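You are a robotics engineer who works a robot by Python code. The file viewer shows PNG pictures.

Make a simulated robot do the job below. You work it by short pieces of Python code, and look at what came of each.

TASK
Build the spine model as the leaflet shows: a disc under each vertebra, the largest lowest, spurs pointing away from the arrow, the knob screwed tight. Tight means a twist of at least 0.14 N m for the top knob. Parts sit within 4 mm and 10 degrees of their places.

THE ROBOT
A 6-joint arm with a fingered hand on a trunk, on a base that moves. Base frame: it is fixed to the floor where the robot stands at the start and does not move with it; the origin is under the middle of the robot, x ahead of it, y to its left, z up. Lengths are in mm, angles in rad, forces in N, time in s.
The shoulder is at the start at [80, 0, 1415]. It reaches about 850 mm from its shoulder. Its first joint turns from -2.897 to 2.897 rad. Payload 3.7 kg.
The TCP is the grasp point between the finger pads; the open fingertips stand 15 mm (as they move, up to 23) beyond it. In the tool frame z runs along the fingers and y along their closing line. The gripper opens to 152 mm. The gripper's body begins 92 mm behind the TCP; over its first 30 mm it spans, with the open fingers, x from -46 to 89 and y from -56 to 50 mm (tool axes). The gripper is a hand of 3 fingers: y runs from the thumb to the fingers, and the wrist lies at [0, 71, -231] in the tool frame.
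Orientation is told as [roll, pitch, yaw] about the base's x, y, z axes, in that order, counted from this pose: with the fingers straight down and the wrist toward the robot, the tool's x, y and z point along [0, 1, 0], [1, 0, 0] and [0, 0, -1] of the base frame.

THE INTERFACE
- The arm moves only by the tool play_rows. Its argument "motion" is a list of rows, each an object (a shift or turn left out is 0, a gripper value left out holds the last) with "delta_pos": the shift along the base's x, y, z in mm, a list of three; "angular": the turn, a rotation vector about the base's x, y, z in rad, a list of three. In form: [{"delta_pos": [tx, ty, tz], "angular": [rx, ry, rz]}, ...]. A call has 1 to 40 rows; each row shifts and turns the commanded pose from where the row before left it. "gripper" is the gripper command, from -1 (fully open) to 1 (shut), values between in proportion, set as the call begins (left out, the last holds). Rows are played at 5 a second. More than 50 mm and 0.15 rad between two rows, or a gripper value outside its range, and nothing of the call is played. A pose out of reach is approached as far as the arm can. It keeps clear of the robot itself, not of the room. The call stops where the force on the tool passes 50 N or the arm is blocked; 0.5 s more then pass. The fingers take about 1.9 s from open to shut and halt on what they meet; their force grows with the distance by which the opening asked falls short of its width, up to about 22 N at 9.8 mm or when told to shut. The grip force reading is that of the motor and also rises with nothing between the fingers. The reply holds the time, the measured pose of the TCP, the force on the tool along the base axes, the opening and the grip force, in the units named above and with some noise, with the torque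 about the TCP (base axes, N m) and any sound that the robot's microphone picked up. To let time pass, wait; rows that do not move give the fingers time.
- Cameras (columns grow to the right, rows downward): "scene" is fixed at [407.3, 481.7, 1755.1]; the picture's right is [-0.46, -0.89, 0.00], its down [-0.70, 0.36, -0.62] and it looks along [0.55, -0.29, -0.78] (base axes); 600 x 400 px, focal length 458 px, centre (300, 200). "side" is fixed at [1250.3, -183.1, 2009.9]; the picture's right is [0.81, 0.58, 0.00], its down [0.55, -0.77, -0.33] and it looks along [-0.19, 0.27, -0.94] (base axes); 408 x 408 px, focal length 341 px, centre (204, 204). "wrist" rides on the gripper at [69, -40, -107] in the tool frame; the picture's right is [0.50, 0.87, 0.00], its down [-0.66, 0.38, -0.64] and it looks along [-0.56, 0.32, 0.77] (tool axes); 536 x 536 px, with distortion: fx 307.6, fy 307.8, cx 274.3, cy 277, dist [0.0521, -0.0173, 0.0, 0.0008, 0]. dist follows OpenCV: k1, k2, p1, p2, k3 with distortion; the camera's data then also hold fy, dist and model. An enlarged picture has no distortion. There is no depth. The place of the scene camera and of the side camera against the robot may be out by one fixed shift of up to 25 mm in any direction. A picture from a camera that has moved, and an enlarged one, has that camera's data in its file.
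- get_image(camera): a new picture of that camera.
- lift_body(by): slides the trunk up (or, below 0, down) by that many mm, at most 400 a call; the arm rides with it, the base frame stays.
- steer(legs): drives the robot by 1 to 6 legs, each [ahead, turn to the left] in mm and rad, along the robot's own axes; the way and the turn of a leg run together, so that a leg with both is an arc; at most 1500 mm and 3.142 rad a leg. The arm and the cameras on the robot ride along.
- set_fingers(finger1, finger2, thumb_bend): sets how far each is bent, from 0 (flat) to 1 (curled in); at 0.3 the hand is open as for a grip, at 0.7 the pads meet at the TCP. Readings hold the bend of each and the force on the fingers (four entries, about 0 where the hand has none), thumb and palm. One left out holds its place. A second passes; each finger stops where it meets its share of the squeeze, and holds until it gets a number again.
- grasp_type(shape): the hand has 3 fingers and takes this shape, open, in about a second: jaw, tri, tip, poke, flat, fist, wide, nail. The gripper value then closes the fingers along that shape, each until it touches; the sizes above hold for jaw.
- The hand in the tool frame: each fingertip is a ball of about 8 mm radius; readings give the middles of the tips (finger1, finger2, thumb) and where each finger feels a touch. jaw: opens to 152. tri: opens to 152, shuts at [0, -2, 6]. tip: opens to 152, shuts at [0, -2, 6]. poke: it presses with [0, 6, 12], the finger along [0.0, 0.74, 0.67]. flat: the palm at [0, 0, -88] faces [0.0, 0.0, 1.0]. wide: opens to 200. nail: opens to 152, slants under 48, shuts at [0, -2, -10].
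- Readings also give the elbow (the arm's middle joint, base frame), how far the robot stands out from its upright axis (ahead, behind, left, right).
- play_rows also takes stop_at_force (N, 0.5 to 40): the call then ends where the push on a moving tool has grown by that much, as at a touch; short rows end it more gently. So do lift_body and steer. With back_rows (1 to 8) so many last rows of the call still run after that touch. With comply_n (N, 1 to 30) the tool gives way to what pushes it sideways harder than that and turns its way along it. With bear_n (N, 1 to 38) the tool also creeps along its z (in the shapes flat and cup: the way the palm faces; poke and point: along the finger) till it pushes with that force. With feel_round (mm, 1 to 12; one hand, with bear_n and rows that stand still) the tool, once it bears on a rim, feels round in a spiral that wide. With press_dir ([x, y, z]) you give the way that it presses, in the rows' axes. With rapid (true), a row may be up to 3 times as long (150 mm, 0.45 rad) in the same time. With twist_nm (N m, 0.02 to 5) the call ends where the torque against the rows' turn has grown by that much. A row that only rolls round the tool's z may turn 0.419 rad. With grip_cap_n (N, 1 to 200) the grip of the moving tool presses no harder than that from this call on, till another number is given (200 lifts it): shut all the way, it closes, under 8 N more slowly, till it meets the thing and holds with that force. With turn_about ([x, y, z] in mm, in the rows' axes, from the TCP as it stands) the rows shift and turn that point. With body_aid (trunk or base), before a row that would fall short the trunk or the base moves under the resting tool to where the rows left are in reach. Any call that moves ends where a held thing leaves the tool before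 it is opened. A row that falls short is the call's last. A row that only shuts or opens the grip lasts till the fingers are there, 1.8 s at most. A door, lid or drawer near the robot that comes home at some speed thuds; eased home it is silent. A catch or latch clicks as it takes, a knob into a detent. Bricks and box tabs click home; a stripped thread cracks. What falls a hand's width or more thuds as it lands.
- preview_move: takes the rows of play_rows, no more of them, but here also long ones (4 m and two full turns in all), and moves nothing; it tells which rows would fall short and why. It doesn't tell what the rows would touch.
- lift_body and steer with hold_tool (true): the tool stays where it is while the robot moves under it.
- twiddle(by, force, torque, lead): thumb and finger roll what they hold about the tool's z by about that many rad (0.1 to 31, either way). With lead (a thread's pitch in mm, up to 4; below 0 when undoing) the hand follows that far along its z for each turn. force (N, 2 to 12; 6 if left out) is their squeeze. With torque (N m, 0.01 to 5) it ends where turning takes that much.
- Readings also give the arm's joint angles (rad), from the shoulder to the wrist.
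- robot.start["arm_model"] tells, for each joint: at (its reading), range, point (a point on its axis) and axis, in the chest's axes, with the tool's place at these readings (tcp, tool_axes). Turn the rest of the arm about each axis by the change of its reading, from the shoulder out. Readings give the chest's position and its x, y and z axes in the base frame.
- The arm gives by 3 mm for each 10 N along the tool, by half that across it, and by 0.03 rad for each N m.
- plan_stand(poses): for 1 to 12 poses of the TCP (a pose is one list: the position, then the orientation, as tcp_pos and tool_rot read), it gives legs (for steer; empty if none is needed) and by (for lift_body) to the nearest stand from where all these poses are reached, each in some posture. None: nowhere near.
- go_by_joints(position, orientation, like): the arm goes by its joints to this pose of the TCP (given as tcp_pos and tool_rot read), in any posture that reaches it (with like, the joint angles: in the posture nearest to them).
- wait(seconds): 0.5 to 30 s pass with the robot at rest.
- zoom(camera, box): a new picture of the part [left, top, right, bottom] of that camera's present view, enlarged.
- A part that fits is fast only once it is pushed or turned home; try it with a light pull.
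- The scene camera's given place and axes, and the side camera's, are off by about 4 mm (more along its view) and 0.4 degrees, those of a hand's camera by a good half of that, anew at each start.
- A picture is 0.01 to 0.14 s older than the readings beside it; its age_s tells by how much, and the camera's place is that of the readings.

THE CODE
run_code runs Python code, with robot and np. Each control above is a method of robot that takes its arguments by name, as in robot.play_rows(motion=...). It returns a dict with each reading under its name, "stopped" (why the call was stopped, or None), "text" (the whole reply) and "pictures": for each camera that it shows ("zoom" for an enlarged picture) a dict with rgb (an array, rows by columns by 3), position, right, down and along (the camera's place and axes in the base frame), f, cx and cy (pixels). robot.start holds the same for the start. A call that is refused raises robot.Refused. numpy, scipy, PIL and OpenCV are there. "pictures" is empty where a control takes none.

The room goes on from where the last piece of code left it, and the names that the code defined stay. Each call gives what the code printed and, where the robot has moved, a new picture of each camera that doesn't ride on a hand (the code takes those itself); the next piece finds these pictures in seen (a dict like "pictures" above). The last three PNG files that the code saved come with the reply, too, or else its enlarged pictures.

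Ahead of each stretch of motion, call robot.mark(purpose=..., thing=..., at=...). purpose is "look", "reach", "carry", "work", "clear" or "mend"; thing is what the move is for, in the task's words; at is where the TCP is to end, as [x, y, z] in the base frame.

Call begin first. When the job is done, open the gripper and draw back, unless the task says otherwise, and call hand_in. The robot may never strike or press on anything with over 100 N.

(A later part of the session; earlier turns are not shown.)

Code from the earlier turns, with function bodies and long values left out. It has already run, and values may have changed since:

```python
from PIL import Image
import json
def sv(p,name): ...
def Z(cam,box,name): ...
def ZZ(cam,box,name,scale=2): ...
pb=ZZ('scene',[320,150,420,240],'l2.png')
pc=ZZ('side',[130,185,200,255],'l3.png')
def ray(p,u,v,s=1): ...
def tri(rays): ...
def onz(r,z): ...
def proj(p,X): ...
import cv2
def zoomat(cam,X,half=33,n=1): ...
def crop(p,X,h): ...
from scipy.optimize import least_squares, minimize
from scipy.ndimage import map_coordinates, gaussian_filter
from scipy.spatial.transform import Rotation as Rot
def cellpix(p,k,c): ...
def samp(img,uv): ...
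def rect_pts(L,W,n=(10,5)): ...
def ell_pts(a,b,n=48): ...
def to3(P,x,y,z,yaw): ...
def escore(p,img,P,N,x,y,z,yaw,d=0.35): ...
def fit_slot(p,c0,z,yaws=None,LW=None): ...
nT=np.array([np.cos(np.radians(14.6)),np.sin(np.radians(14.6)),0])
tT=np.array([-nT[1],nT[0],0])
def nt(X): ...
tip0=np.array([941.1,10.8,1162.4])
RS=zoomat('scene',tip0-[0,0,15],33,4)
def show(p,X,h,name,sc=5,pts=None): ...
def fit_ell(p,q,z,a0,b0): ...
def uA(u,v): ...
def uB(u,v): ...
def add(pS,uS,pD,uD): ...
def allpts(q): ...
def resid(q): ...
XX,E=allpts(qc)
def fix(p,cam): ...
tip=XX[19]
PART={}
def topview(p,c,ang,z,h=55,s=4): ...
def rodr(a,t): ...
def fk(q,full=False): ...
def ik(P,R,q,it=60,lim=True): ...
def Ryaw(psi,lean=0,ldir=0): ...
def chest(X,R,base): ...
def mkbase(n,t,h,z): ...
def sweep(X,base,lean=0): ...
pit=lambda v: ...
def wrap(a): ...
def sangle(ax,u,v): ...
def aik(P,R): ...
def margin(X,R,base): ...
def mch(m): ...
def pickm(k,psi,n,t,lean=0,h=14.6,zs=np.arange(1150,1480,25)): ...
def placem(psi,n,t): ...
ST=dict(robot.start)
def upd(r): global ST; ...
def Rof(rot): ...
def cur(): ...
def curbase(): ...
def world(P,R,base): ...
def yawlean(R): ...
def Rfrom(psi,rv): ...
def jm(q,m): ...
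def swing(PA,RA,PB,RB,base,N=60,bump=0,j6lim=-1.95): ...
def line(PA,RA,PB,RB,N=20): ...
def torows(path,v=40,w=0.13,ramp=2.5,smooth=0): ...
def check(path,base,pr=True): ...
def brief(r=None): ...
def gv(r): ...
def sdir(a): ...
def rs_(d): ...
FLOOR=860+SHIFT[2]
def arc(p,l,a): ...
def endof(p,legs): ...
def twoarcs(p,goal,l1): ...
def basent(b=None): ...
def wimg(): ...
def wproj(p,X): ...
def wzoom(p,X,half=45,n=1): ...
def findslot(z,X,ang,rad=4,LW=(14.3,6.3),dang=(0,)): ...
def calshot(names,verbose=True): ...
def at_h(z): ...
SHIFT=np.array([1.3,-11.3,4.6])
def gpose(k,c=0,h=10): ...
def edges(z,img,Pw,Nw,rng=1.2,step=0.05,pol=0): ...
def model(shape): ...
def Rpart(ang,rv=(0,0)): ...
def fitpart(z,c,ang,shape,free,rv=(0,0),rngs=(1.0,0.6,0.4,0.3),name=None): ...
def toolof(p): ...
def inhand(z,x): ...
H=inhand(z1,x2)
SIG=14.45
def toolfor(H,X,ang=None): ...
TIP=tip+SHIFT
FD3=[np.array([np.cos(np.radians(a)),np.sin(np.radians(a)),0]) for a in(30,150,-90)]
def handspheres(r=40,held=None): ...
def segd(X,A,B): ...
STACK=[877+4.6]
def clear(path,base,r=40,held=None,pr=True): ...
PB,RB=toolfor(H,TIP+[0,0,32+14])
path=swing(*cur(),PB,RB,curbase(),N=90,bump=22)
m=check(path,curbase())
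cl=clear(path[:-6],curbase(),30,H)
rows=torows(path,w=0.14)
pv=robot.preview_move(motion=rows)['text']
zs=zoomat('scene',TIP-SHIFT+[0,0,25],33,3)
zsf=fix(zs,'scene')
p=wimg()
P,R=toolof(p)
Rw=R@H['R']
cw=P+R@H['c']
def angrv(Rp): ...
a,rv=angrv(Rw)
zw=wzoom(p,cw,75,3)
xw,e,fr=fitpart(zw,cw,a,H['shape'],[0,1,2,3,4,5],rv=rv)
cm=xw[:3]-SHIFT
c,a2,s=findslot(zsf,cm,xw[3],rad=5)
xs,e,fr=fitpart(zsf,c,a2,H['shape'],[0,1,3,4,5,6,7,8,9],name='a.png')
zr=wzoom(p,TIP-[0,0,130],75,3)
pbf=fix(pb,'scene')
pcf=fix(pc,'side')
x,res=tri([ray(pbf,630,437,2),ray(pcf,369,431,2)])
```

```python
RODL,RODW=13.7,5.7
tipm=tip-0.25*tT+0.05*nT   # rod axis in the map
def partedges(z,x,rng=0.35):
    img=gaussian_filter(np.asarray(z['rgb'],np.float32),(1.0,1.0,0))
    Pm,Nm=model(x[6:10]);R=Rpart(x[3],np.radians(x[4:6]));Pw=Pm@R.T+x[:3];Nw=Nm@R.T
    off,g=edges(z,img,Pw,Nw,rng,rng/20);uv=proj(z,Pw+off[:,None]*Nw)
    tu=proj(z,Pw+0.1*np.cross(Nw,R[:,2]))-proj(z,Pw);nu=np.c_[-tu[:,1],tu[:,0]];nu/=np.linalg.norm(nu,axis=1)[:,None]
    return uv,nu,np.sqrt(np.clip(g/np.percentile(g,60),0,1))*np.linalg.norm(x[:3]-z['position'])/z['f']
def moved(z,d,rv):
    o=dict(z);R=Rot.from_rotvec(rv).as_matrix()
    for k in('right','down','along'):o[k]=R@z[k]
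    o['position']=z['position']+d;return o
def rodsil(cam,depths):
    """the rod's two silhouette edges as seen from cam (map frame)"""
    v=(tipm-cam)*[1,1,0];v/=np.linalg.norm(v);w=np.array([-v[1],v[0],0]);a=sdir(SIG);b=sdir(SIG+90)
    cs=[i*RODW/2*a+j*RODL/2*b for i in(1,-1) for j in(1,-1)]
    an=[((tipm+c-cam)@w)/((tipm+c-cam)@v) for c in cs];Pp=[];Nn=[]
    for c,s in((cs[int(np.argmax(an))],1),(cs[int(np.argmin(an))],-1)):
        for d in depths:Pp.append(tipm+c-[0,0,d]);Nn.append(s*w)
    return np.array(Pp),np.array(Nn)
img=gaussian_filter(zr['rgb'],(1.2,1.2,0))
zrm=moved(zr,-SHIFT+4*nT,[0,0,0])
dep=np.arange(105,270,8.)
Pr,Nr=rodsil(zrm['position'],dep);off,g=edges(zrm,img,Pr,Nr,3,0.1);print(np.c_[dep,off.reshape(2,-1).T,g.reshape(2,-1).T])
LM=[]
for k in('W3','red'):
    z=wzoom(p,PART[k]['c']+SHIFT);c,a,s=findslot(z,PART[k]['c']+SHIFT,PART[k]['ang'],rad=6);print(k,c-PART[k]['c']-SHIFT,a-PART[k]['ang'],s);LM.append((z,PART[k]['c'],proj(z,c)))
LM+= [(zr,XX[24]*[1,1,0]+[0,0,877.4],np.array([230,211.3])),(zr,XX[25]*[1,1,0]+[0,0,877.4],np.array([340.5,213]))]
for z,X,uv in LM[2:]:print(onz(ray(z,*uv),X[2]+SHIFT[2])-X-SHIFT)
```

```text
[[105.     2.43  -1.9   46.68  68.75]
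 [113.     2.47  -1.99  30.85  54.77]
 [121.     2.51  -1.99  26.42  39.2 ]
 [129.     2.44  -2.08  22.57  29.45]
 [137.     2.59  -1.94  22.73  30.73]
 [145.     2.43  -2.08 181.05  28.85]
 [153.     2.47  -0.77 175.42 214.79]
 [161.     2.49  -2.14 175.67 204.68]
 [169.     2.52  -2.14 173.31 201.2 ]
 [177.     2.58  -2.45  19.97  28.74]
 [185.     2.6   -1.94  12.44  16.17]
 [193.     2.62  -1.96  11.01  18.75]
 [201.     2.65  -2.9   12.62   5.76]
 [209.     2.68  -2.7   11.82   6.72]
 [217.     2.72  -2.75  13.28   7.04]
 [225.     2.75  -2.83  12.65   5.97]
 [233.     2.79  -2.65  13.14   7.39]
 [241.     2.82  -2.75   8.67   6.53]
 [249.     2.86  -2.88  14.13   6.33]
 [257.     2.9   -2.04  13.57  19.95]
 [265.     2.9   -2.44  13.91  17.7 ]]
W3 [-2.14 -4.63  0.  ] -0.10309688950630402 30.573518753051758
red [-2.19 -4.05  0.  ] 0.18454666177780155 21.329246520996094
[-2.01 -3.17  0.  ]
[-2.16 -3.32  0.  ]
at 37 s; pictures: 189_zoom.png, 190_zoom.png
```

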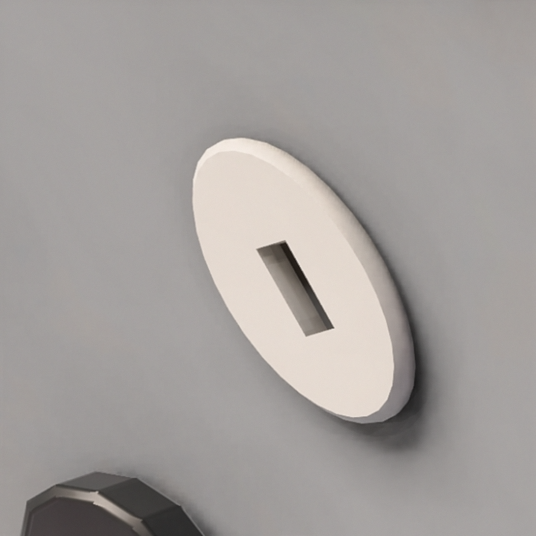

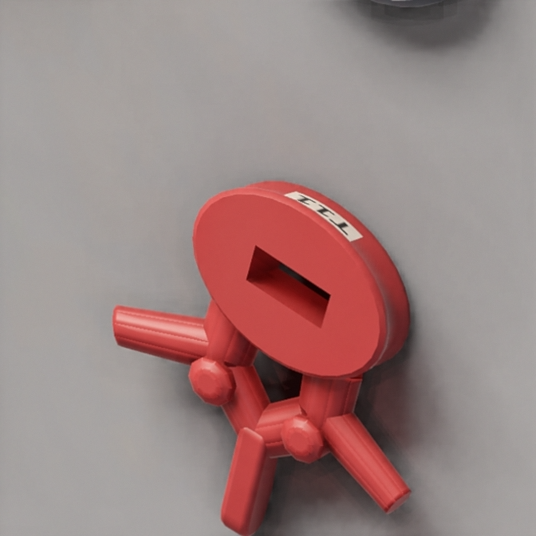

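```python
RODL,RODW=14.05,5.9
def rodedges(zr,d0,dep,rng=2.5):
    """edge points of the rod in a wrist enlargement; d0 takes the camera into the map"""
    img=gaussian_filter(zr['rgb'],(1.2,1.2,0));zm=moved(zr,d0,[0,0,0])
    Pr,Nr=rodsil(zm['position'],dep);n=len(dep)
    t=np.arange(-5,5.01,0.1)
    v=samp(img,proj(zm,Pr[:,None,:]+(t[None,:,None]*np.r_[np.ones(n),-np.ones(n)][:,None,None])*Nr[:,None,:]))
    g=np.linalg.norm(v[:,2:]-v[:,:-2],axis=2)**0.5;sh=t[1:-1][gaussian_filter(g.sum(0),2).argmax()]
    P2=Pr+sh*Nr[0];off,g=edges(zm,img,P2,Nr,0.8,0.05)
    uv=proj(zm,P2+off[:,None]*Nr);ok=(g>10)&(uv.min(1)>4)&(uv.max(1)<532)
    tu=proj(zm,P2+[0,0,1])-proj(zm,P2);nu=np.c_[-tu[:,1],tu[:,0]];nu/=np.linalg.norm(nu,axis=1)[:,None]
    w=np.linalg.norm(Pr-zm['position'],axis=1)/zm['f']*np.sqrt(np.clip(g/30,0,1))
    return Pr[ok],uv[ok],nu[ok],w[ok],sh
def joint(zw,xw,zsf,xs,zr=None,RE=None,LM=(),d0=None,sz=2.0):
    d0=-SHIFT if d0 is None else d0
    Ew=partedges(zw,xw);Es=partedges(zsf,xs) if zsf is not None else None
    Pm,_=model(xw[6:10])
    def f(v):
        Pw=Pm@Rpart(v[3],np.radians(v[4:6])).T+v[:3];d=d0+v[6:9];rv=np.radians(v[9:12])
        out=[((proj(moved(zw,d,rv),Pw)-Ew[0])*Ew[1]).sum(1)*Ew[2]/0.05]
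        if Es is not None: out.append(((proj(zsf,Pw)-Es[0])*Es[1]).sum(1)*Es[2]/0.25)
        if RE is not None: out.append(((proj(moved(zr,d,rv),RE[0])-RE[1])*RE[2]).sum(1)*RE[3]/0.25)
        for z,X,uv in LM: out.append((proj(moved(z,d,rv),X)-uv)*np.linalg.norm(X+SHIFT-z['position'])/z['f']/0.4)
        out+=[v[6:9]/[3,3,sz],v[9:12]/0.3]
        return np.concatenate(out)
    s=least_squares(f,np.r_[xw[:3]+d0,xw[3:6],np.zeros(6)],loss='soft_l1',f_scale=1.5)
    return s.x,np.sqrt(np.mean(s.fun**2))
def nta(X):
    a=sdir(SIG);b=sdir(SIG+90);return np.array([X@a,X@b,X[2]])
RE=rodedges(zr,-SHIFT+3*nT,np.arange(105,200,4.));print(RE[4],len(RE[0]))
xs,e,fr=fitpart(zsf,xs[:3],xs[3],H['shape'],[0,1,3,6,7,8,9]);print(xs,e,fr)
for lm in((),LM):
    v,e=joint(zw,xw,zsf,xs,zr,RE,lm);print(nta(v[:3]-tipm),v[3:6],nta(v[6:9]),v[9:],e)
```

```text
2.3999999999999737 46
[ 942.15    9.29 1206.47   14.7     0.      0.     24.59   17.51   14.3     6.52] 0.013321929200630078 0.9791666666666666
[-0.75  1.49 50.58] [13.84  0.37 -1.04] [0.82 2.85 3.38] [ 0.04 -0.73 -0.16] 0.8665127480792953
[-0.51  1.11 50.25] [14.13  0.31 -0.54] [1.94 2.57 2.24] [ 0.03 -0.22  0.03] 0.907380906329039
at 37 s; pictures: none, as the robot has not moved
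```

```python
def down(dxy,dz,first=8,step=5,ang=(0,0,0)):
    """rows: take out the sideways error in the first mm of the way down, then go straight"""
    rows=[dict(delta_pos=[dxy[0]*.6,dxy[1]*.6,-first*.35],angular=(np.array(ang)*.6).tolist()),dict(delta_pos=[dxy[0]*.4,dxy[1]*.4,-first*.65],angular=(np.array(ang)*.4).tolist())]
    n=int(np.ceil((dz-first)/step))
    rows+=[dict(delta_pos=[0,0,-(dz-first)/n]) for i in range(n)]
    return json.loads(json.dumps(rows,default=float))
d=0.35*sdir(SIG)-1.1*sdir(SIG+90)
r=upd(robot.play_rows(motion=down(d,48),stop_at_force=3));brief();print(ST['ft_torque'])
def look(dz=0,name='a.png'):
    z=zoomat('scene',tip+[0,0,dz],33,2);show(z,tip+[0,0,dz],170,name,3);return fix(z,'scene')
zq=look(0)
p=wimg();P,R=toolof(p);cw=P+R@H['c'];a,rv=angrv(R@H['R'])
zw2=wzoom(p,cw,75,2);xw2,e,fr=fitpart(zw2,cw,a,H['shape'],[0,1,2,3,4,5],rv=rv,name='b.png');print(nta(xw2[:3]-TIP),xw2[3:6],e,fr,inhand(zw2,xw2)['c'])
```

```text
t 39.2 stop stopped in row 6: the force on the tool changed by as much as was asked; the commanded pose now lies on the row's line, as far along as the tool got tcp [ 950.5   -1.9 1184.3] psi -105.1 lean [1.24 1.09] F [0.9, -0.4, 0.3] w 46.1 gf 8.0 ff [4.6, 8.5, 0.0, 0.1, 4.1, 0.0] q [0.78, 1.098, 0.0, 0.843, 0.761, -1.902, 1.796] chest [318.8, 70.8, 1476.5]
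[0.02, -0.01, 0.01]
[-5.42 -3.04 29.9 ] [14.13  0.29 -0.58] 0.0146480611805003 0.9861111111111112 [-12.58   5.28  -6.97]
at 39 s; pictures: scene, side, a.png, b.png
```

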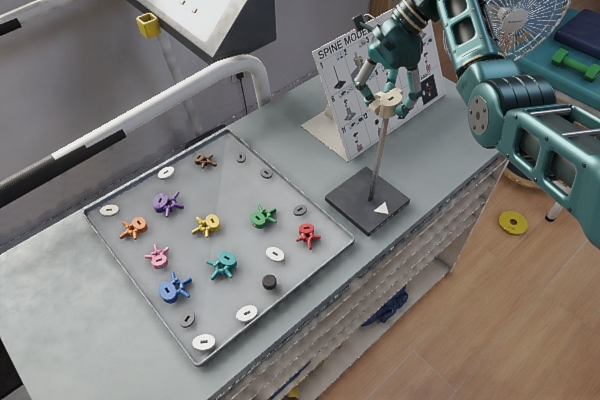

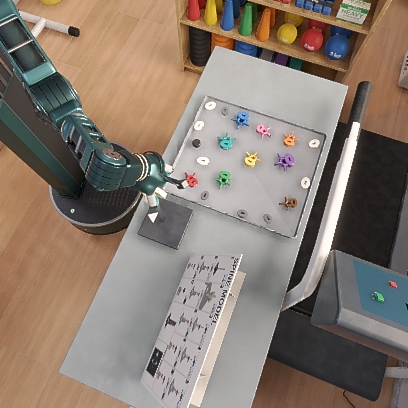

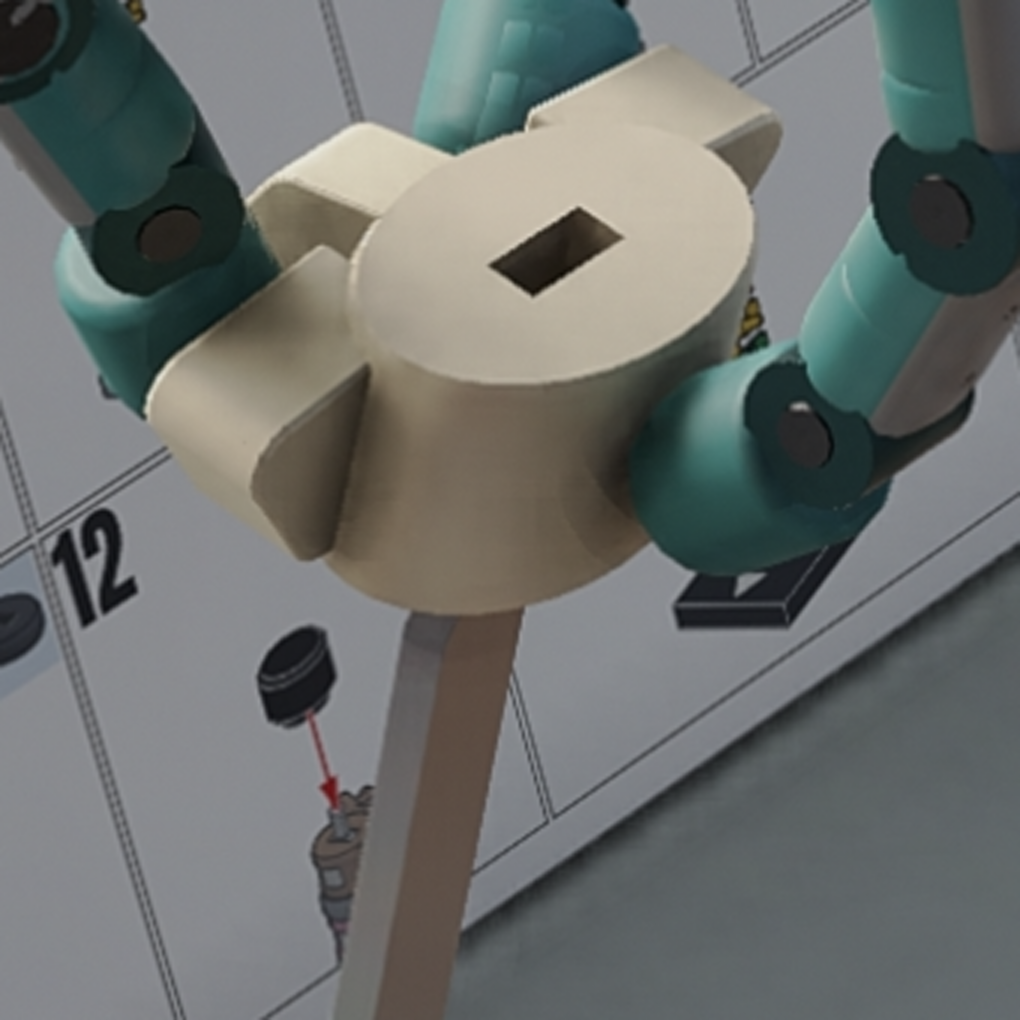

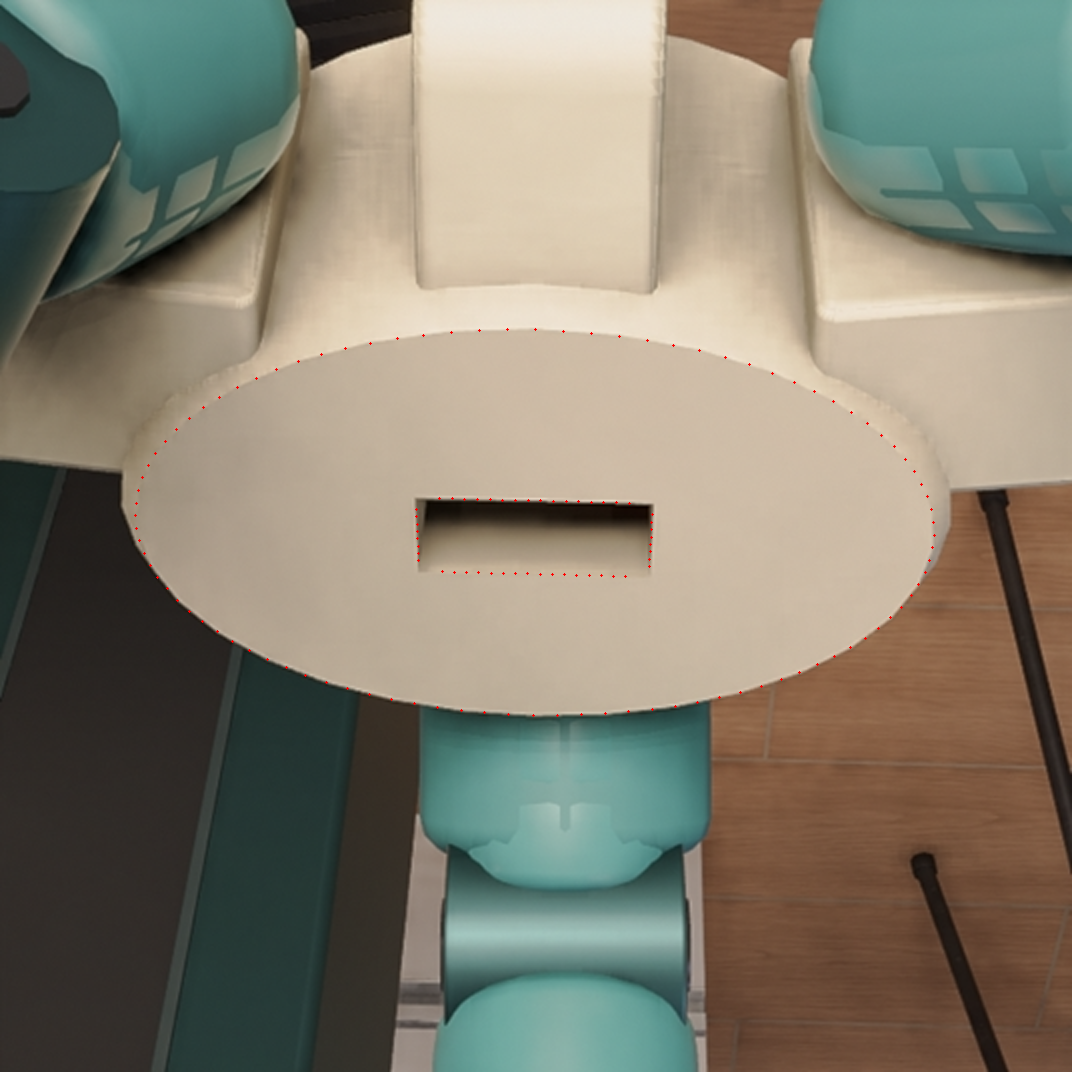

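```python
D0_=-SHIFT+2*sdir(SIG)+2.5*sdir(SIG+90)+[0,0,2.2]
def measure(H,dep=np.arange(105,200,4.),lms=(),d0=None,pics=False,sz=2.0,n=2,scene=True):
    d0=D0_ if d0 is None else d0
    p=wimg();P,R=toolof(p);cw=P+R@H['c'];a,rv=angrv(R@H['R'])
    zw=wzoom(p,cw,75,n);xw,e1,f1=fitpart(zw,cw,a,H['shape'],[0,1,2,3,4,5],rv=rv,rngs=(1.5,1.0,0.6,0.4,0.3),name='b.png' if pics else None)
    Hn=inhand(zw,xw);Hn['h']=H['h']
    cm=xw[:3]+d0;zsf=xs=None;e2=f2=0
    if scene:
        zsf=fix(zoomat('scene',cm,33,n),'scene');c,a2,s=findslot(zsf,cm,xw[3],rad=5)
        xs,e2,f2=fitpart(zsf,c,a2,H['shape'],[0,1,3],rv=np.radians(xw[4:6]),name='a.png' if pics else None)
    zr=RE=None
    if dep is not None:
        zr=wzoom(p,TIP-[0,0,np.mean(dep)],75,n);RE=rodedges(zr,d0,dep)
    LM=[]
    for k in lms:
        z=wzoom(p,PART[k]['c']-d0);c,a,s=findslot(z,PART[k]['c']-d0,PART[k]['ang'],rad=5);LM.append((z,PART[k]['c'],proj(z,c)))
    v,e=joint(zw,xw,zsf,xs,zr,RE,LM,d0,sz)
    Rp=Rpart(v[3],np.radians(v[4:6]));top=nta(v[:3]-tipm);bot=nta(v[:3]-Rp[:,2]*H['h']-tipm)
    print('top',top,'bottom',bot,'yaw err %.1f'%(v[3]-SIG),'tilt',v[4:6],'| cam',nta(v[6:9]),v[9:],'rms %.2f fits %.2f %.2f'%(e,f1,f2),'rodpts',0 if RE is None else len(RE[0]),'slip',Hn['c']-H['c'])
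    if scene:print('   scene only',nta(xs[:3]-tipm),'wrist only',nta(cm-tipm),xw[3:6])
    return dict(v=v,top=top,bot=bot,H=Hn,zw=zw,zs=zsf,zr=zr,p=p,xw=xw,d=d0+v[6:9])
M=measure(H,lms=('W3','red'),pics=True)
```

```text
top [-1.99 -0.73 31.53] bottom [-1.46 -0.62 -0.47] yaw err -0.3 tilt [ 0.43 -0.87] | cam [ 1.01 -0.41 -0.31] [ 0.09 -0.2   0.06] rms 0.57 fits 0.99 0.85 rodpts 41 slip [-0.17  0.1   0.02]
   scene only [-2.35 -0.12 32.09] wrist only [-3.48 -0.28 32.09] [14.13  0.29 -0.58]
at 39 s; pictures: b.png, a.png
```

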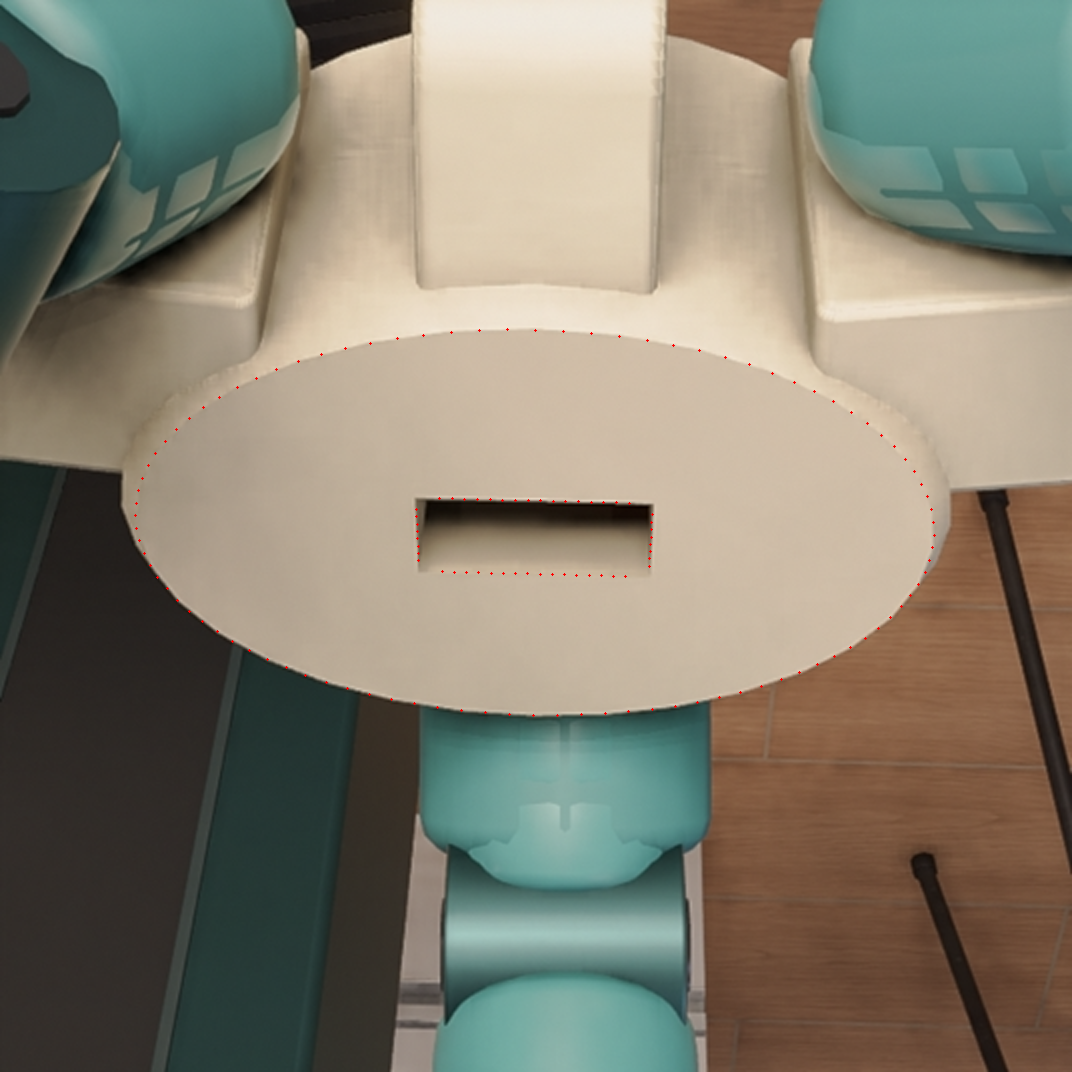

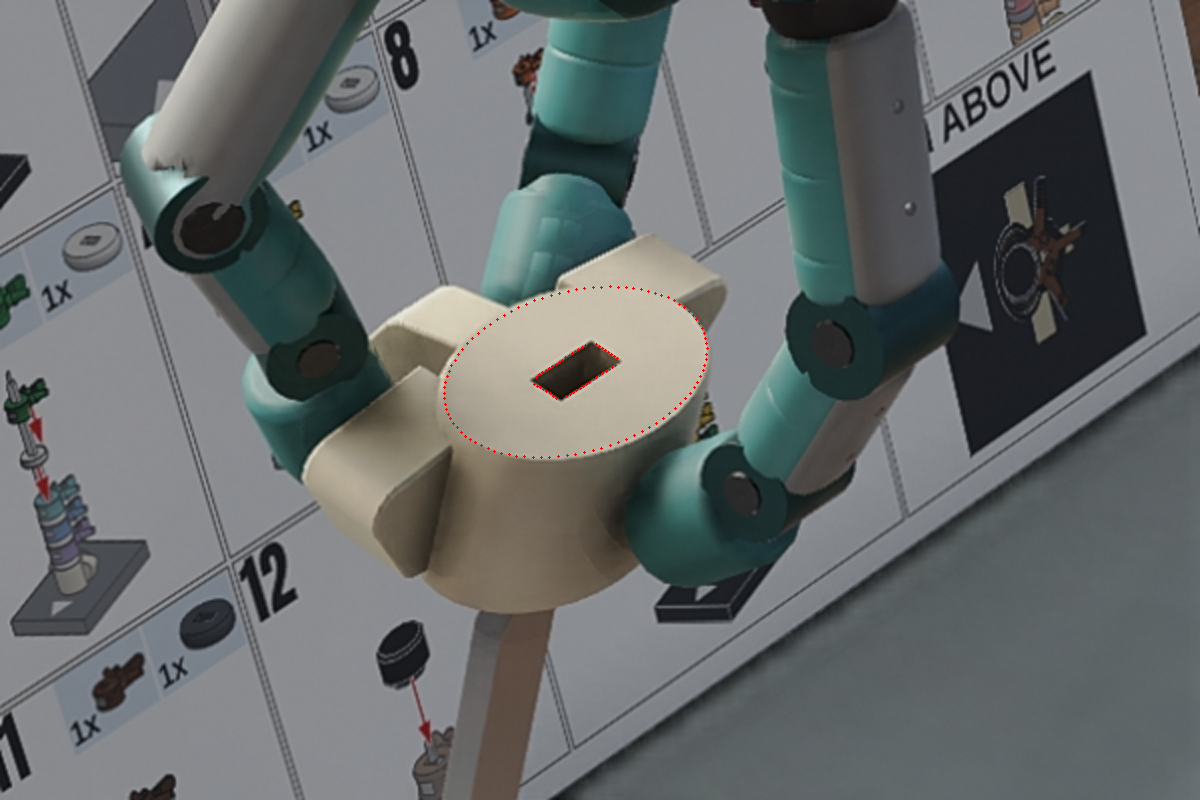

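```python
def W(n,t,z=0): return (n*sdir(SIG)+t*sdir(SIG+90)+[0,0,z])
r=upd(robot.play_rows(motion=[dict(delta_pos=W(1.7,0.6,0.6).tolist())]));brief()
M=measure(H,lms=('W3','red'));sv(M['zs'],'a.png') if False else None
Image.fromarray(M['zs']['rgb'].astype(np.uint8)).save('a.png')
```

```text
t 39.7 stop None tcp [ 952.4   -0.7 1185.5] psi -105.1 lean [1.23 1.27] F [0.3, -0.7, -0.8] w 46.1 gf 7.7 ff [4.6, 8.4, 0.1, 0.0, 4.0, 0.0] q [0.778, 1.107, 0.0, 0.826, 0.759, -1.895, 1.791] chest [318.7, 70.9, 1476.5]
top [-0.47 -0.5  31.68] bottom [-0.11 -0.3  -0.32] yaw err -0.6 tilt [ 0.51 -0.53] | cam [ 1.76 -2.29 -0.89] [ 0.04 -0.14  0.04] rms 0.62 fits 0.99 0.83 rodpts 43 slip [-0.21  0.11  0.06]
   scene only [-1.16  0.62 32.72] wrist only [-2.58  1.84 32.72] [14.07  0.33 -0.31]
at 40 s; pictures: scene, side, a.png
```

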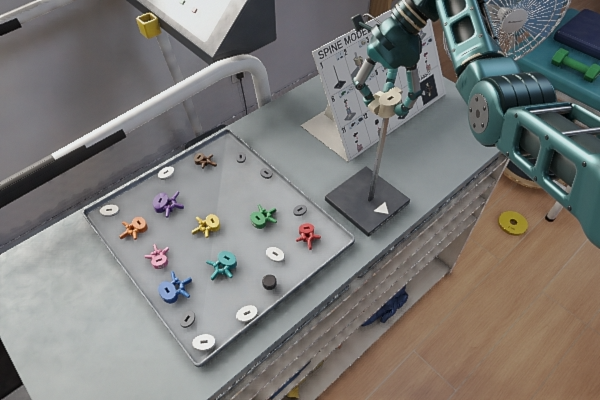

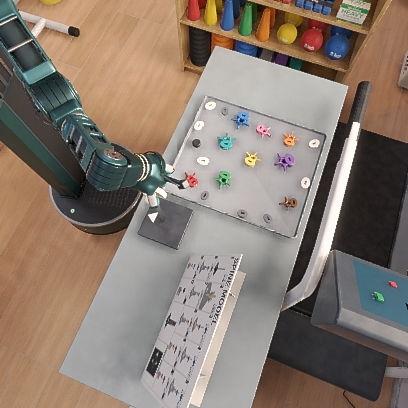

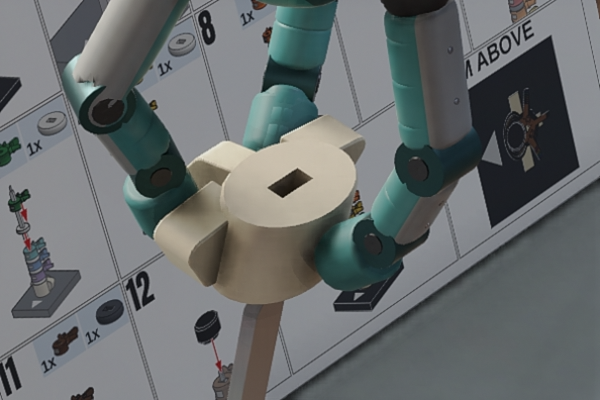

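```python
r=upd(robot.play_rows(motion=down(W(0.3,0.2),36,first=4),stop_at_force=4));brief();print(ST['ft_torque'])
M=measure(H,dep=np.arange(125,220,4.))
Image.fromarray(M['zs']['rgb'].astype(np.uint8)).save('a.png');sv(M['zw'],'b.png')
```

```text
t 41.4 stop stopped in row 6: the force on the tool changed by as much as was asked; the commanded pose now lies on the row's line, as far along as the tool got tcp [ 951.7   -1.  1173.5] psi -105.2 lean [1.15 1.17] F [-0.7, -0.6, 0.1] w 46.1 gf 7.8 ff [4.7, 8.6, 0.1, 0.0, 3.7, 0.0] q [0.777, 1.094, 0.0, 0.806, 0.75, -1.871, 1.77] chest [317.0, 71.3, 1477.7]
[0.02, -0.01, 0.01]
top [-0.46  0.41 20.21] bottom [ -0.09   0.56 -11.79] yaw err -1.0 tilt [ 0.42 -0.58] | cam [ 0.15 -0.65  0.14] [ 0.06 -0.29 -0.38] rms 0.60 fits 0.98 0.90 rodpts 44 slip [-0.56  0.06 -0.23]
   scene only [-0.59  0.71 20.46] wrist only [-1.24  0.46 20.46] [14.16  0.2  -0.24]
at 41 s; pictures: scene, side, a.png, b.png
```

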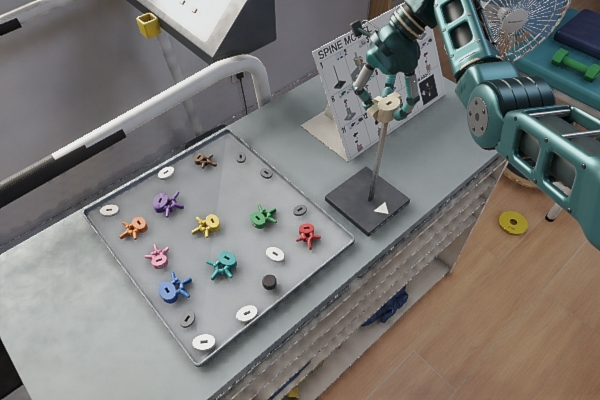

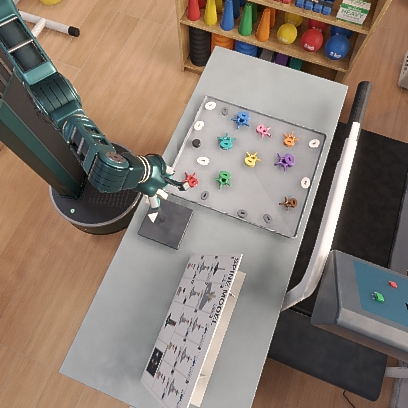

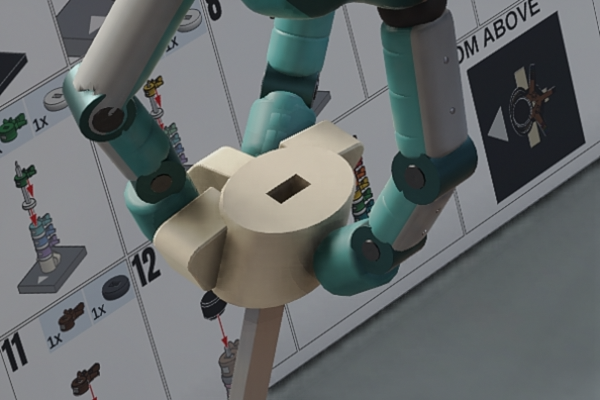

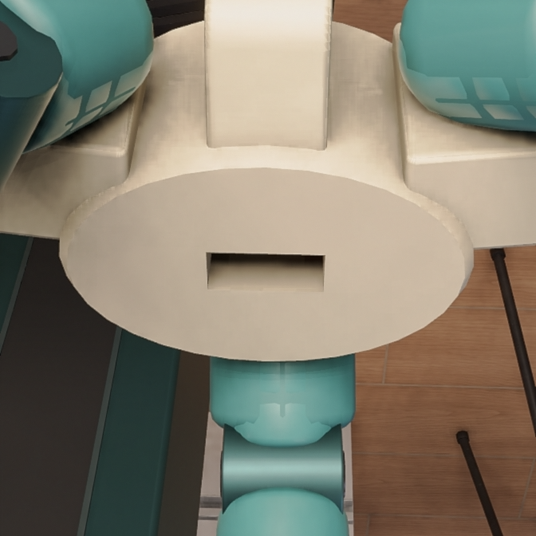

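```python
rows=[dict(delta_pos=W(n,0).tolist()) for n in(0.4,0.4,-0.5,-0.5,-0.5,0.35,0.35)]
r=upd(robot.play_rows(motion=rows,bear_n=2.5));print(r['text'])
M=measure(H,dep=np.arange(145,240,4.))
Image.fromarray(M['zs']['rgb'].astype(np.uint8)).save('a.png');sv(M['zw'],'b.png')
```

```text
t: 42.9
tcp_pos: [951.8, -0.9, 1173.2]
tool_rot: [-0.025, 0.014, -1.837]
wrist_force: [-0.7, 0.1, 2.2]
ft_torque: [0.02, 0.03, 0.01]
grip_width: 46.1
gripper_force: 8.1
shape: jaw
bend: [0.62, 0.56, 0.59]
finger forces: [4.7, 8.6, 0.0, 0.0, 3.8, 0.0]
fingertips: [[22.5, 12.9, 3.8], [-29.5, 16.9, 5.8], [-0.4, -27.8, 4.1]]
touch: [[17.4, 15.9, 4.4], [-24.3, 13.8, 6.5], [-5.9, -24.7, 4.9]]
joint angles: [0.777, 1.094, 0.0, 0.806, 0.75, -1.871, 1.77]
elbow: [691.9, 6.0, 1350.8]
joints allow a turn about the tool's z of: [1.222, -0.349]
trunk travel left (down, up): [-837.0, 3.0]
robot x, y, heading: [318.7, 70.9, 0.461]
stands out: [647.0, 268.0, 304.0, 467.0]
chest position: [317.0, 71.3, 1477.8]
chest axes: [[0.8969, 0.4423, 0.0003], [-0.4423, 0.8969, 0.0], [-0.0003, -0.0001, 1.0]]
top [-0.21  0.2  19.88] bottom [  0.14   0.28 -12.12] yaw err -0.9 tilt [ 0.28 -0.58] | cam [ 0.19 -1.28  0.08] [ 0.15 -0.35 -0.51] rms 0.59 fits 0.98 0.90 rodpts 42 slip [-0.59  0.07 -0.43]
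   scene only [-0.47  0.7  20.31] wrist only [-1.2   0.54 20.31] [14.33 -0.04 -0.17]
at 43 s; pictures: scene, side, a.png, b.png
```

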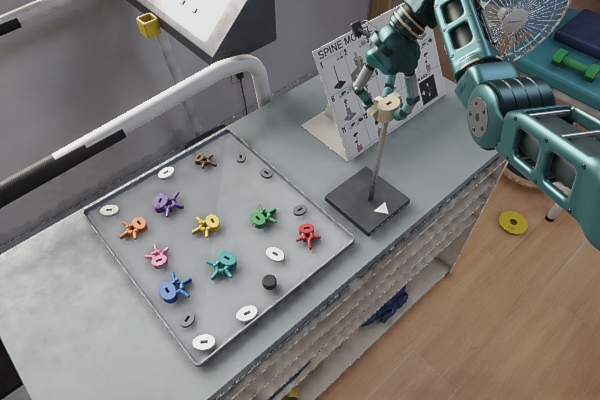

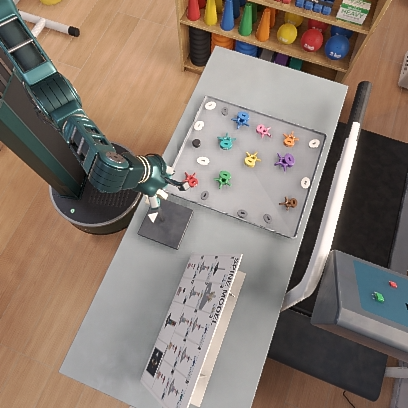

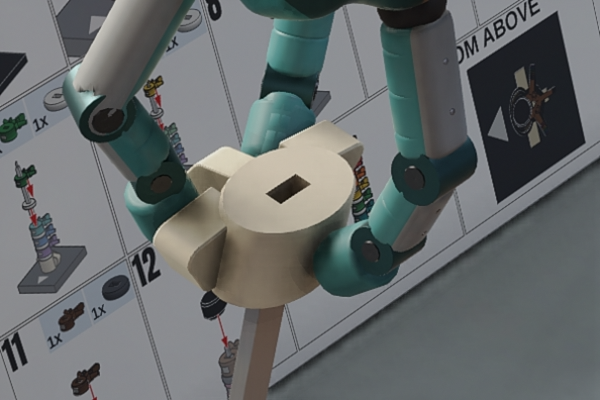

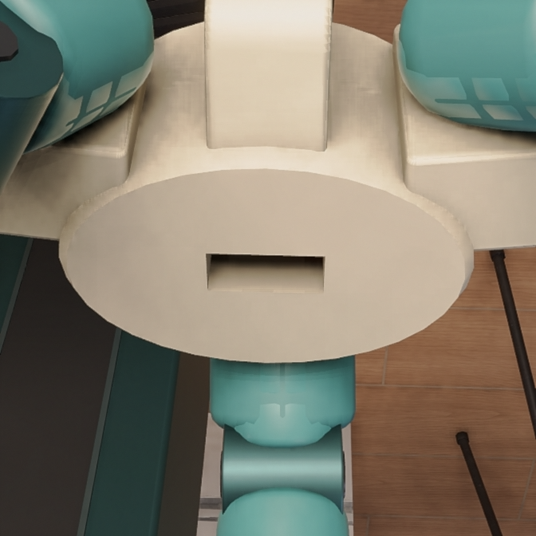

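```python
r=upd(robot.play_rows(motion=[dict(delta_pos=[0,0,0])]*2,bear_n=4,feel_round=2));print(r['text'])
zq=look(-20,'a.png');sv(wimg(),'w.png')
```

```text
t: 51.9
tcp_pos: [951.2, -1.6, 1122.3]
tool_rot: [-0.027, 0.018, -1.825]
wrist_force: [0.2, -0.2, -0.6]
mean force: [0.55, -0.13, 0.15]
ft_torque: [-0.01, 0.07, -0.02]
grip_width: 46.0
gripper_force: 7.4
shape: jaw
bend: [0.62, 0.56, 0.59]
finger forces: [4.7, 9.0, 0.0, 0.0, 4.3, 0.1]
fingertips: [[22.1, 11.9, 4.1], [-29.5, 16.9, 5.8], [-0.4, -27.8, 4.1]]
touch: [[16.6, 15.3, 4.8], [-24.6, 13.7, 6.0], [-5.3, -24.3, 4.8]]
joint angles: [0.778, 1.059, 0.0, 0.688, 0.73, -1.766, 1.655]
elbow: [688.5, 6.3, 1342.2]
joints allow a turn about the tool's z of: [1.222, -0.175]
the tool went since the first touch: [0.1, 0.0, -51.5]
trunk travel left (down, up): [-837.0, 3.0]
robot x, y, heading: [318.7, 70.9, 0.461]
stands out: [647.0, 268.0, 304.0, 469.0]
chest position: [317.8, 71.7, 1476.7]
chest axes: [[0.8969, 0.4423, -0.0004], [-0.4423, 0.8969, 0.0004], [0.0005, -0.0002, 1.0]]
at 52 s; pictures: scene, side, a.png, w.png
```

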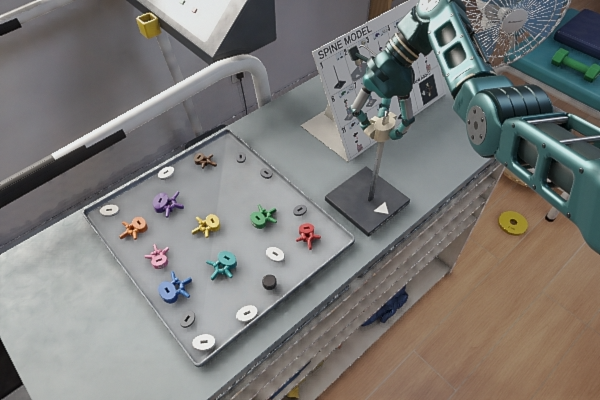

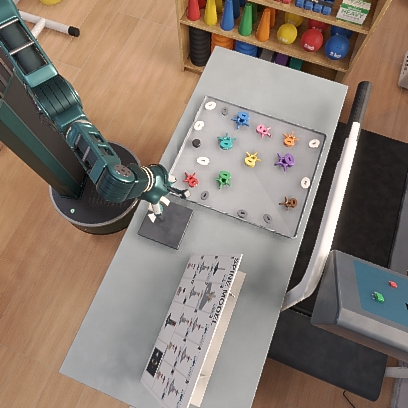

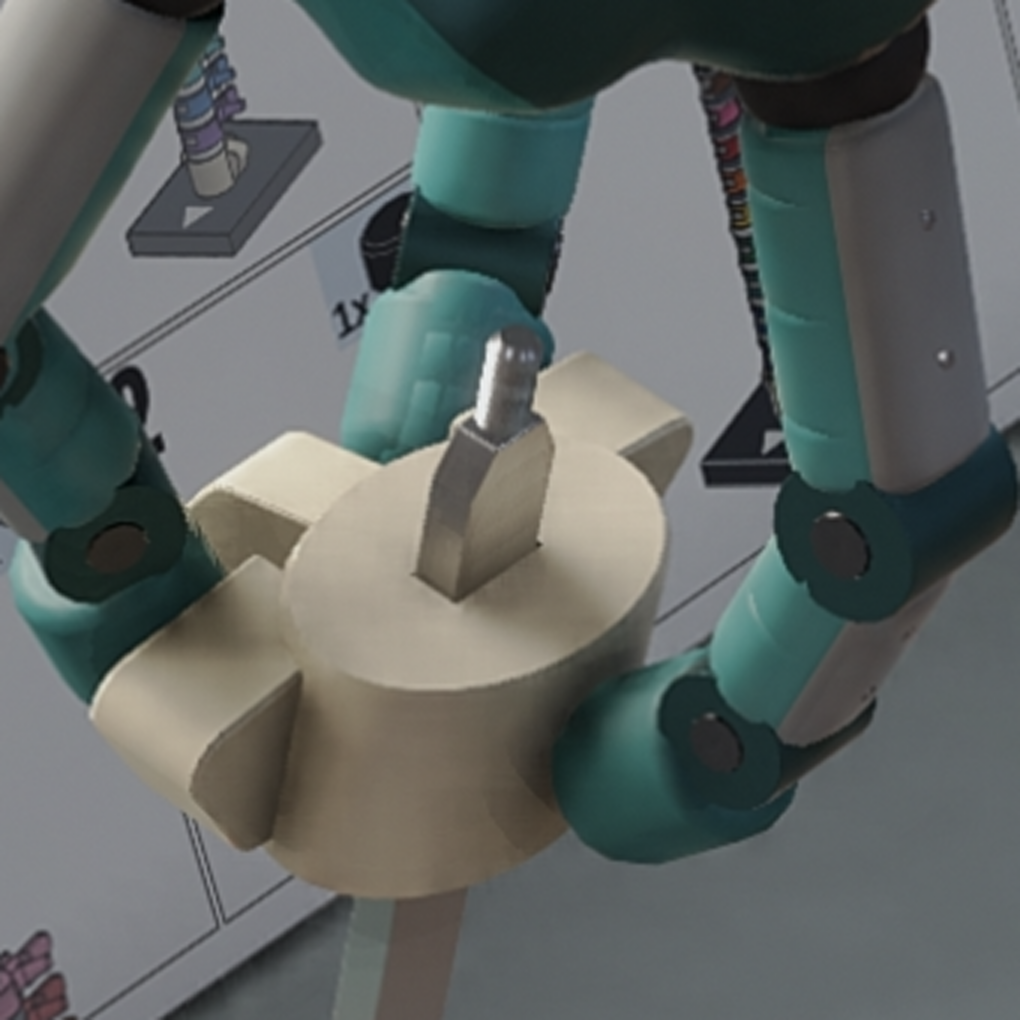

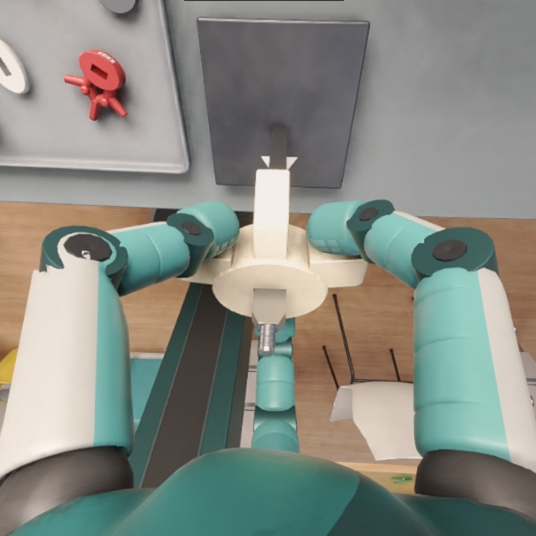

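```python
M=measure(H,dep=np.arange(185,265,4.),lms=('red',))
p=wimg();z=wzoom(p,M['xw'][:3]+[0,0,15],60,3);Image.fromarray(cv2.resize(z['rgb'].astype(np.uint8),None,fx=2,fy=2,interpolation=cv2.INTER_CUBIC)).save('a.png')
zt_=z
n_=zoomat('scene',tip0-[0,0,15],33,2)
im=np.hstack([show(n_,tip0-[0,0,15],60,None,4)[0],show(RS,tip0-[0,0,15],60,None,4)[0]]);Image.fromarray(im).save('l3.png')
```

```text
top [ -4.4    0.2  -32.23] bottom [ -4.22   0.6  -64.22] yaw err -1.2 tilt [ 0.77 -0.13] | cam [-5.26 -1.89  0.28] [ 0.3  -0.8  -0.34] rms 0.74 fits 0.97 0.85 rodpts 30 slip [-0.64 -0.08 -0.13]
   scene only [ -5.1    1.22 -31.16] wrist only [ -0.65   1.39 -31.16] [14.12  0.19  0.62]
at 52 s; pictures: a.png, l3.png
```

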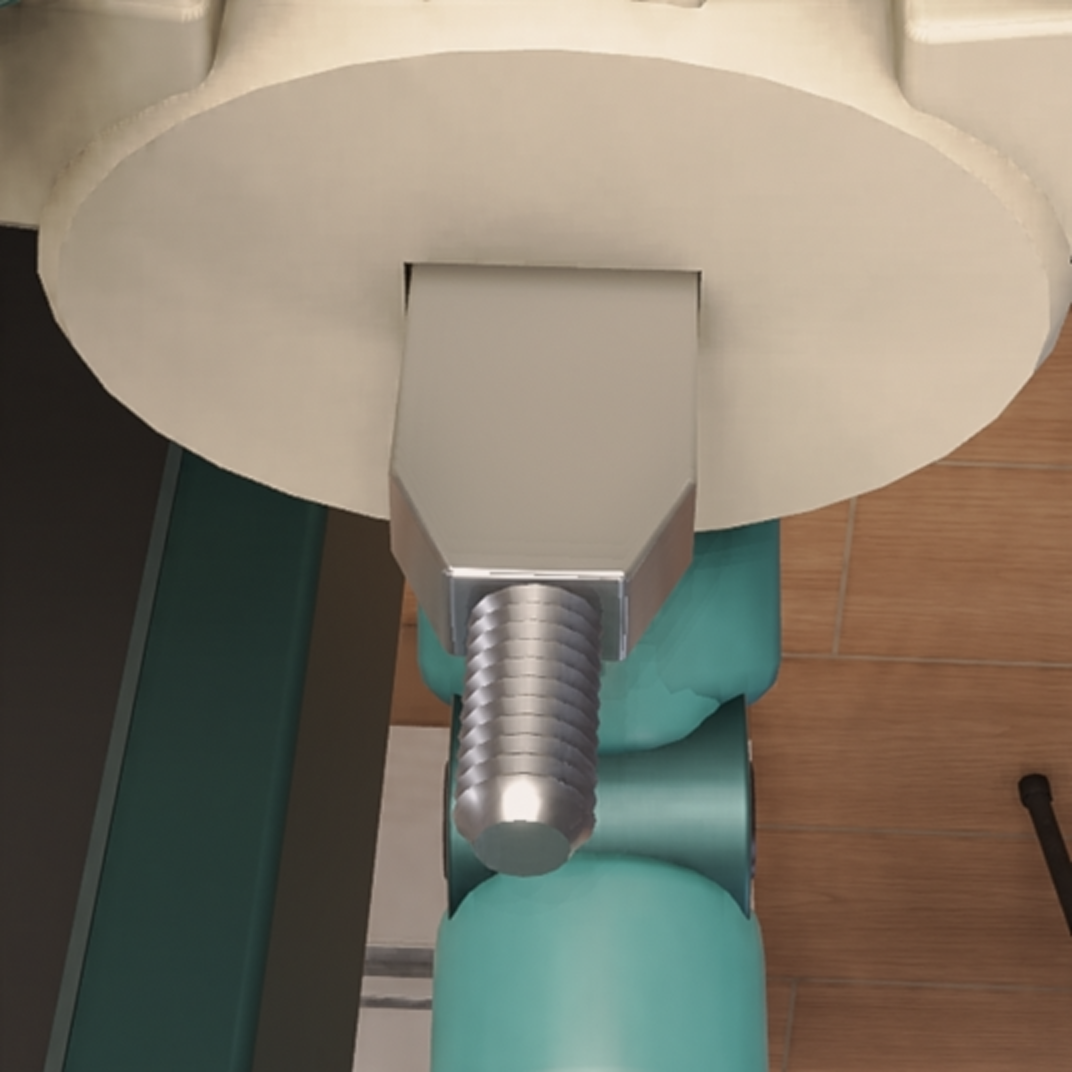

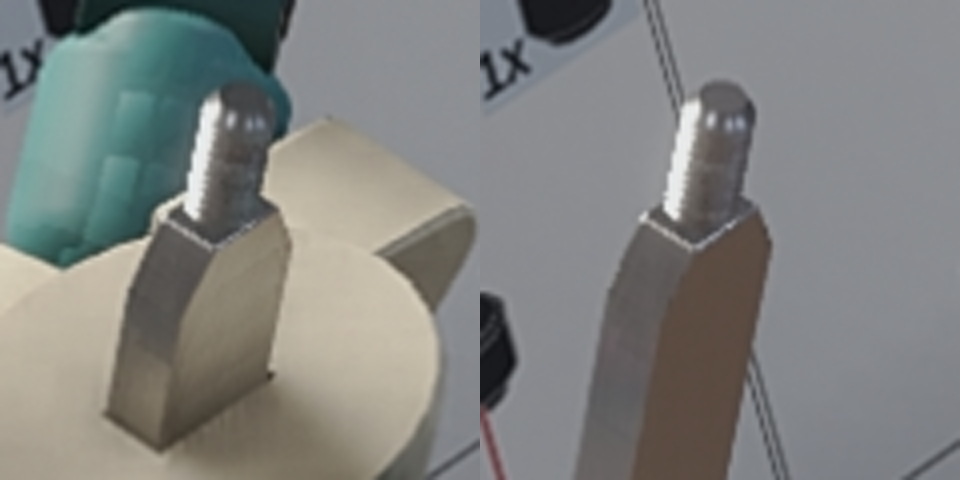

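```python
xs,e,fr=fitpart(M['zs'],np.r_[tipm[:2],tipm[2]-31.5],SIG,H['shape'],[0,1,3],name='b.png');print(nta(xs[:3]-tipm),xs[3],e,fr)
v,e=joint(M['zw'],M['xw'],M['zs'],xs,M['zr'],rodedges(M['zr'],D0_,np.arange(185,265,4.)),(),D0_);print(nta(v[:3]-tipm),v[3:],e)
r=upd(robot.play_rows(motion=[dict(delta_pos=[0,0,-4.7])]*6,stop_at_force=5));brief()
robot.mark(purpose='clear',thing='sacrum',at=(cur()[0]+[0,0,100]).round().tolist())
r=upd(robot.play_rows(motion=[dict(delta_pos=[0,0,0])],gripper=gv(46)));print(r['text'])
zq=ZZ('scene',[320,150,420,240],'a.png')
```

```text
[ -0.58   0.7  -31.5 ] 13.920438117984135 0.038153592060588486 0.7916666666666666
[ -0.88   1.1  -31.08] [14.02  0.24 -0.08 -1.26 -0.31  0.9  -0.03 -0.59 -0.  ] 0.701817778928005
t 53.5 stop None tcp [ 952.2   -1.1 1094.3] psi -104.6 lean [1.23 1.1 ] F [1.0, 0.4, 0.3] w 45.9 gf 7.5 ff [4.8, 8.6, 0.0, 0.1, 5.0, 0.0] q [0.778, 1.054, 0.0, 0.593, 0.719, -1.688, 1.587] chest [317.8, 71.5, 1476.7]
t: 54.5
tcp_pos: [952.2, -1.0, 1094.0]
tool_rot: [-0.024, 0.016, -1.825]
wrist_force: [-0.1, -0.3, 0.4]
mean force: [0.47, -0.36, 0.23]
ft_torque: [-0.01, -0.01, 0.01]
grip_width: 77.0
gripper_force: 0.0
shape: jaw
bend: [0.5, 0.5, 0.5]
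finger forces: [0.0, 0.1, 0.1, 0.0, 0.0, 0.0]
fingertips: [[40.4, 22.5, 5.6], [-41.2, 22.5, 5.2], [0.1, -46.7, 5.8]]
joint angles: [0.778, 1.058, 0.0, 0.585, 0.719, -1.684, 1.583]
elbow: [687.9, 8.2, 1338.2]
joints allow a turn about the tool's z of: [1.222, 0.0]
trunk travel left (down, up): [-837.0, 3.0]
robot x, y, heading: [318.7, 70.9, 0.461]
stands out: [646.0, 268.0, 304.0, 468.0]
chest position: [317.4, 71.7, 1476.7]
chest axes: [[0.8969, 0.4423, -0.0001], [-0.4423, 0.8969, 0.0003], [0.0002, -0.0002, 1.0]]
heard: thud
at 55 s; pictures: scene, side, b.png, a.png
```

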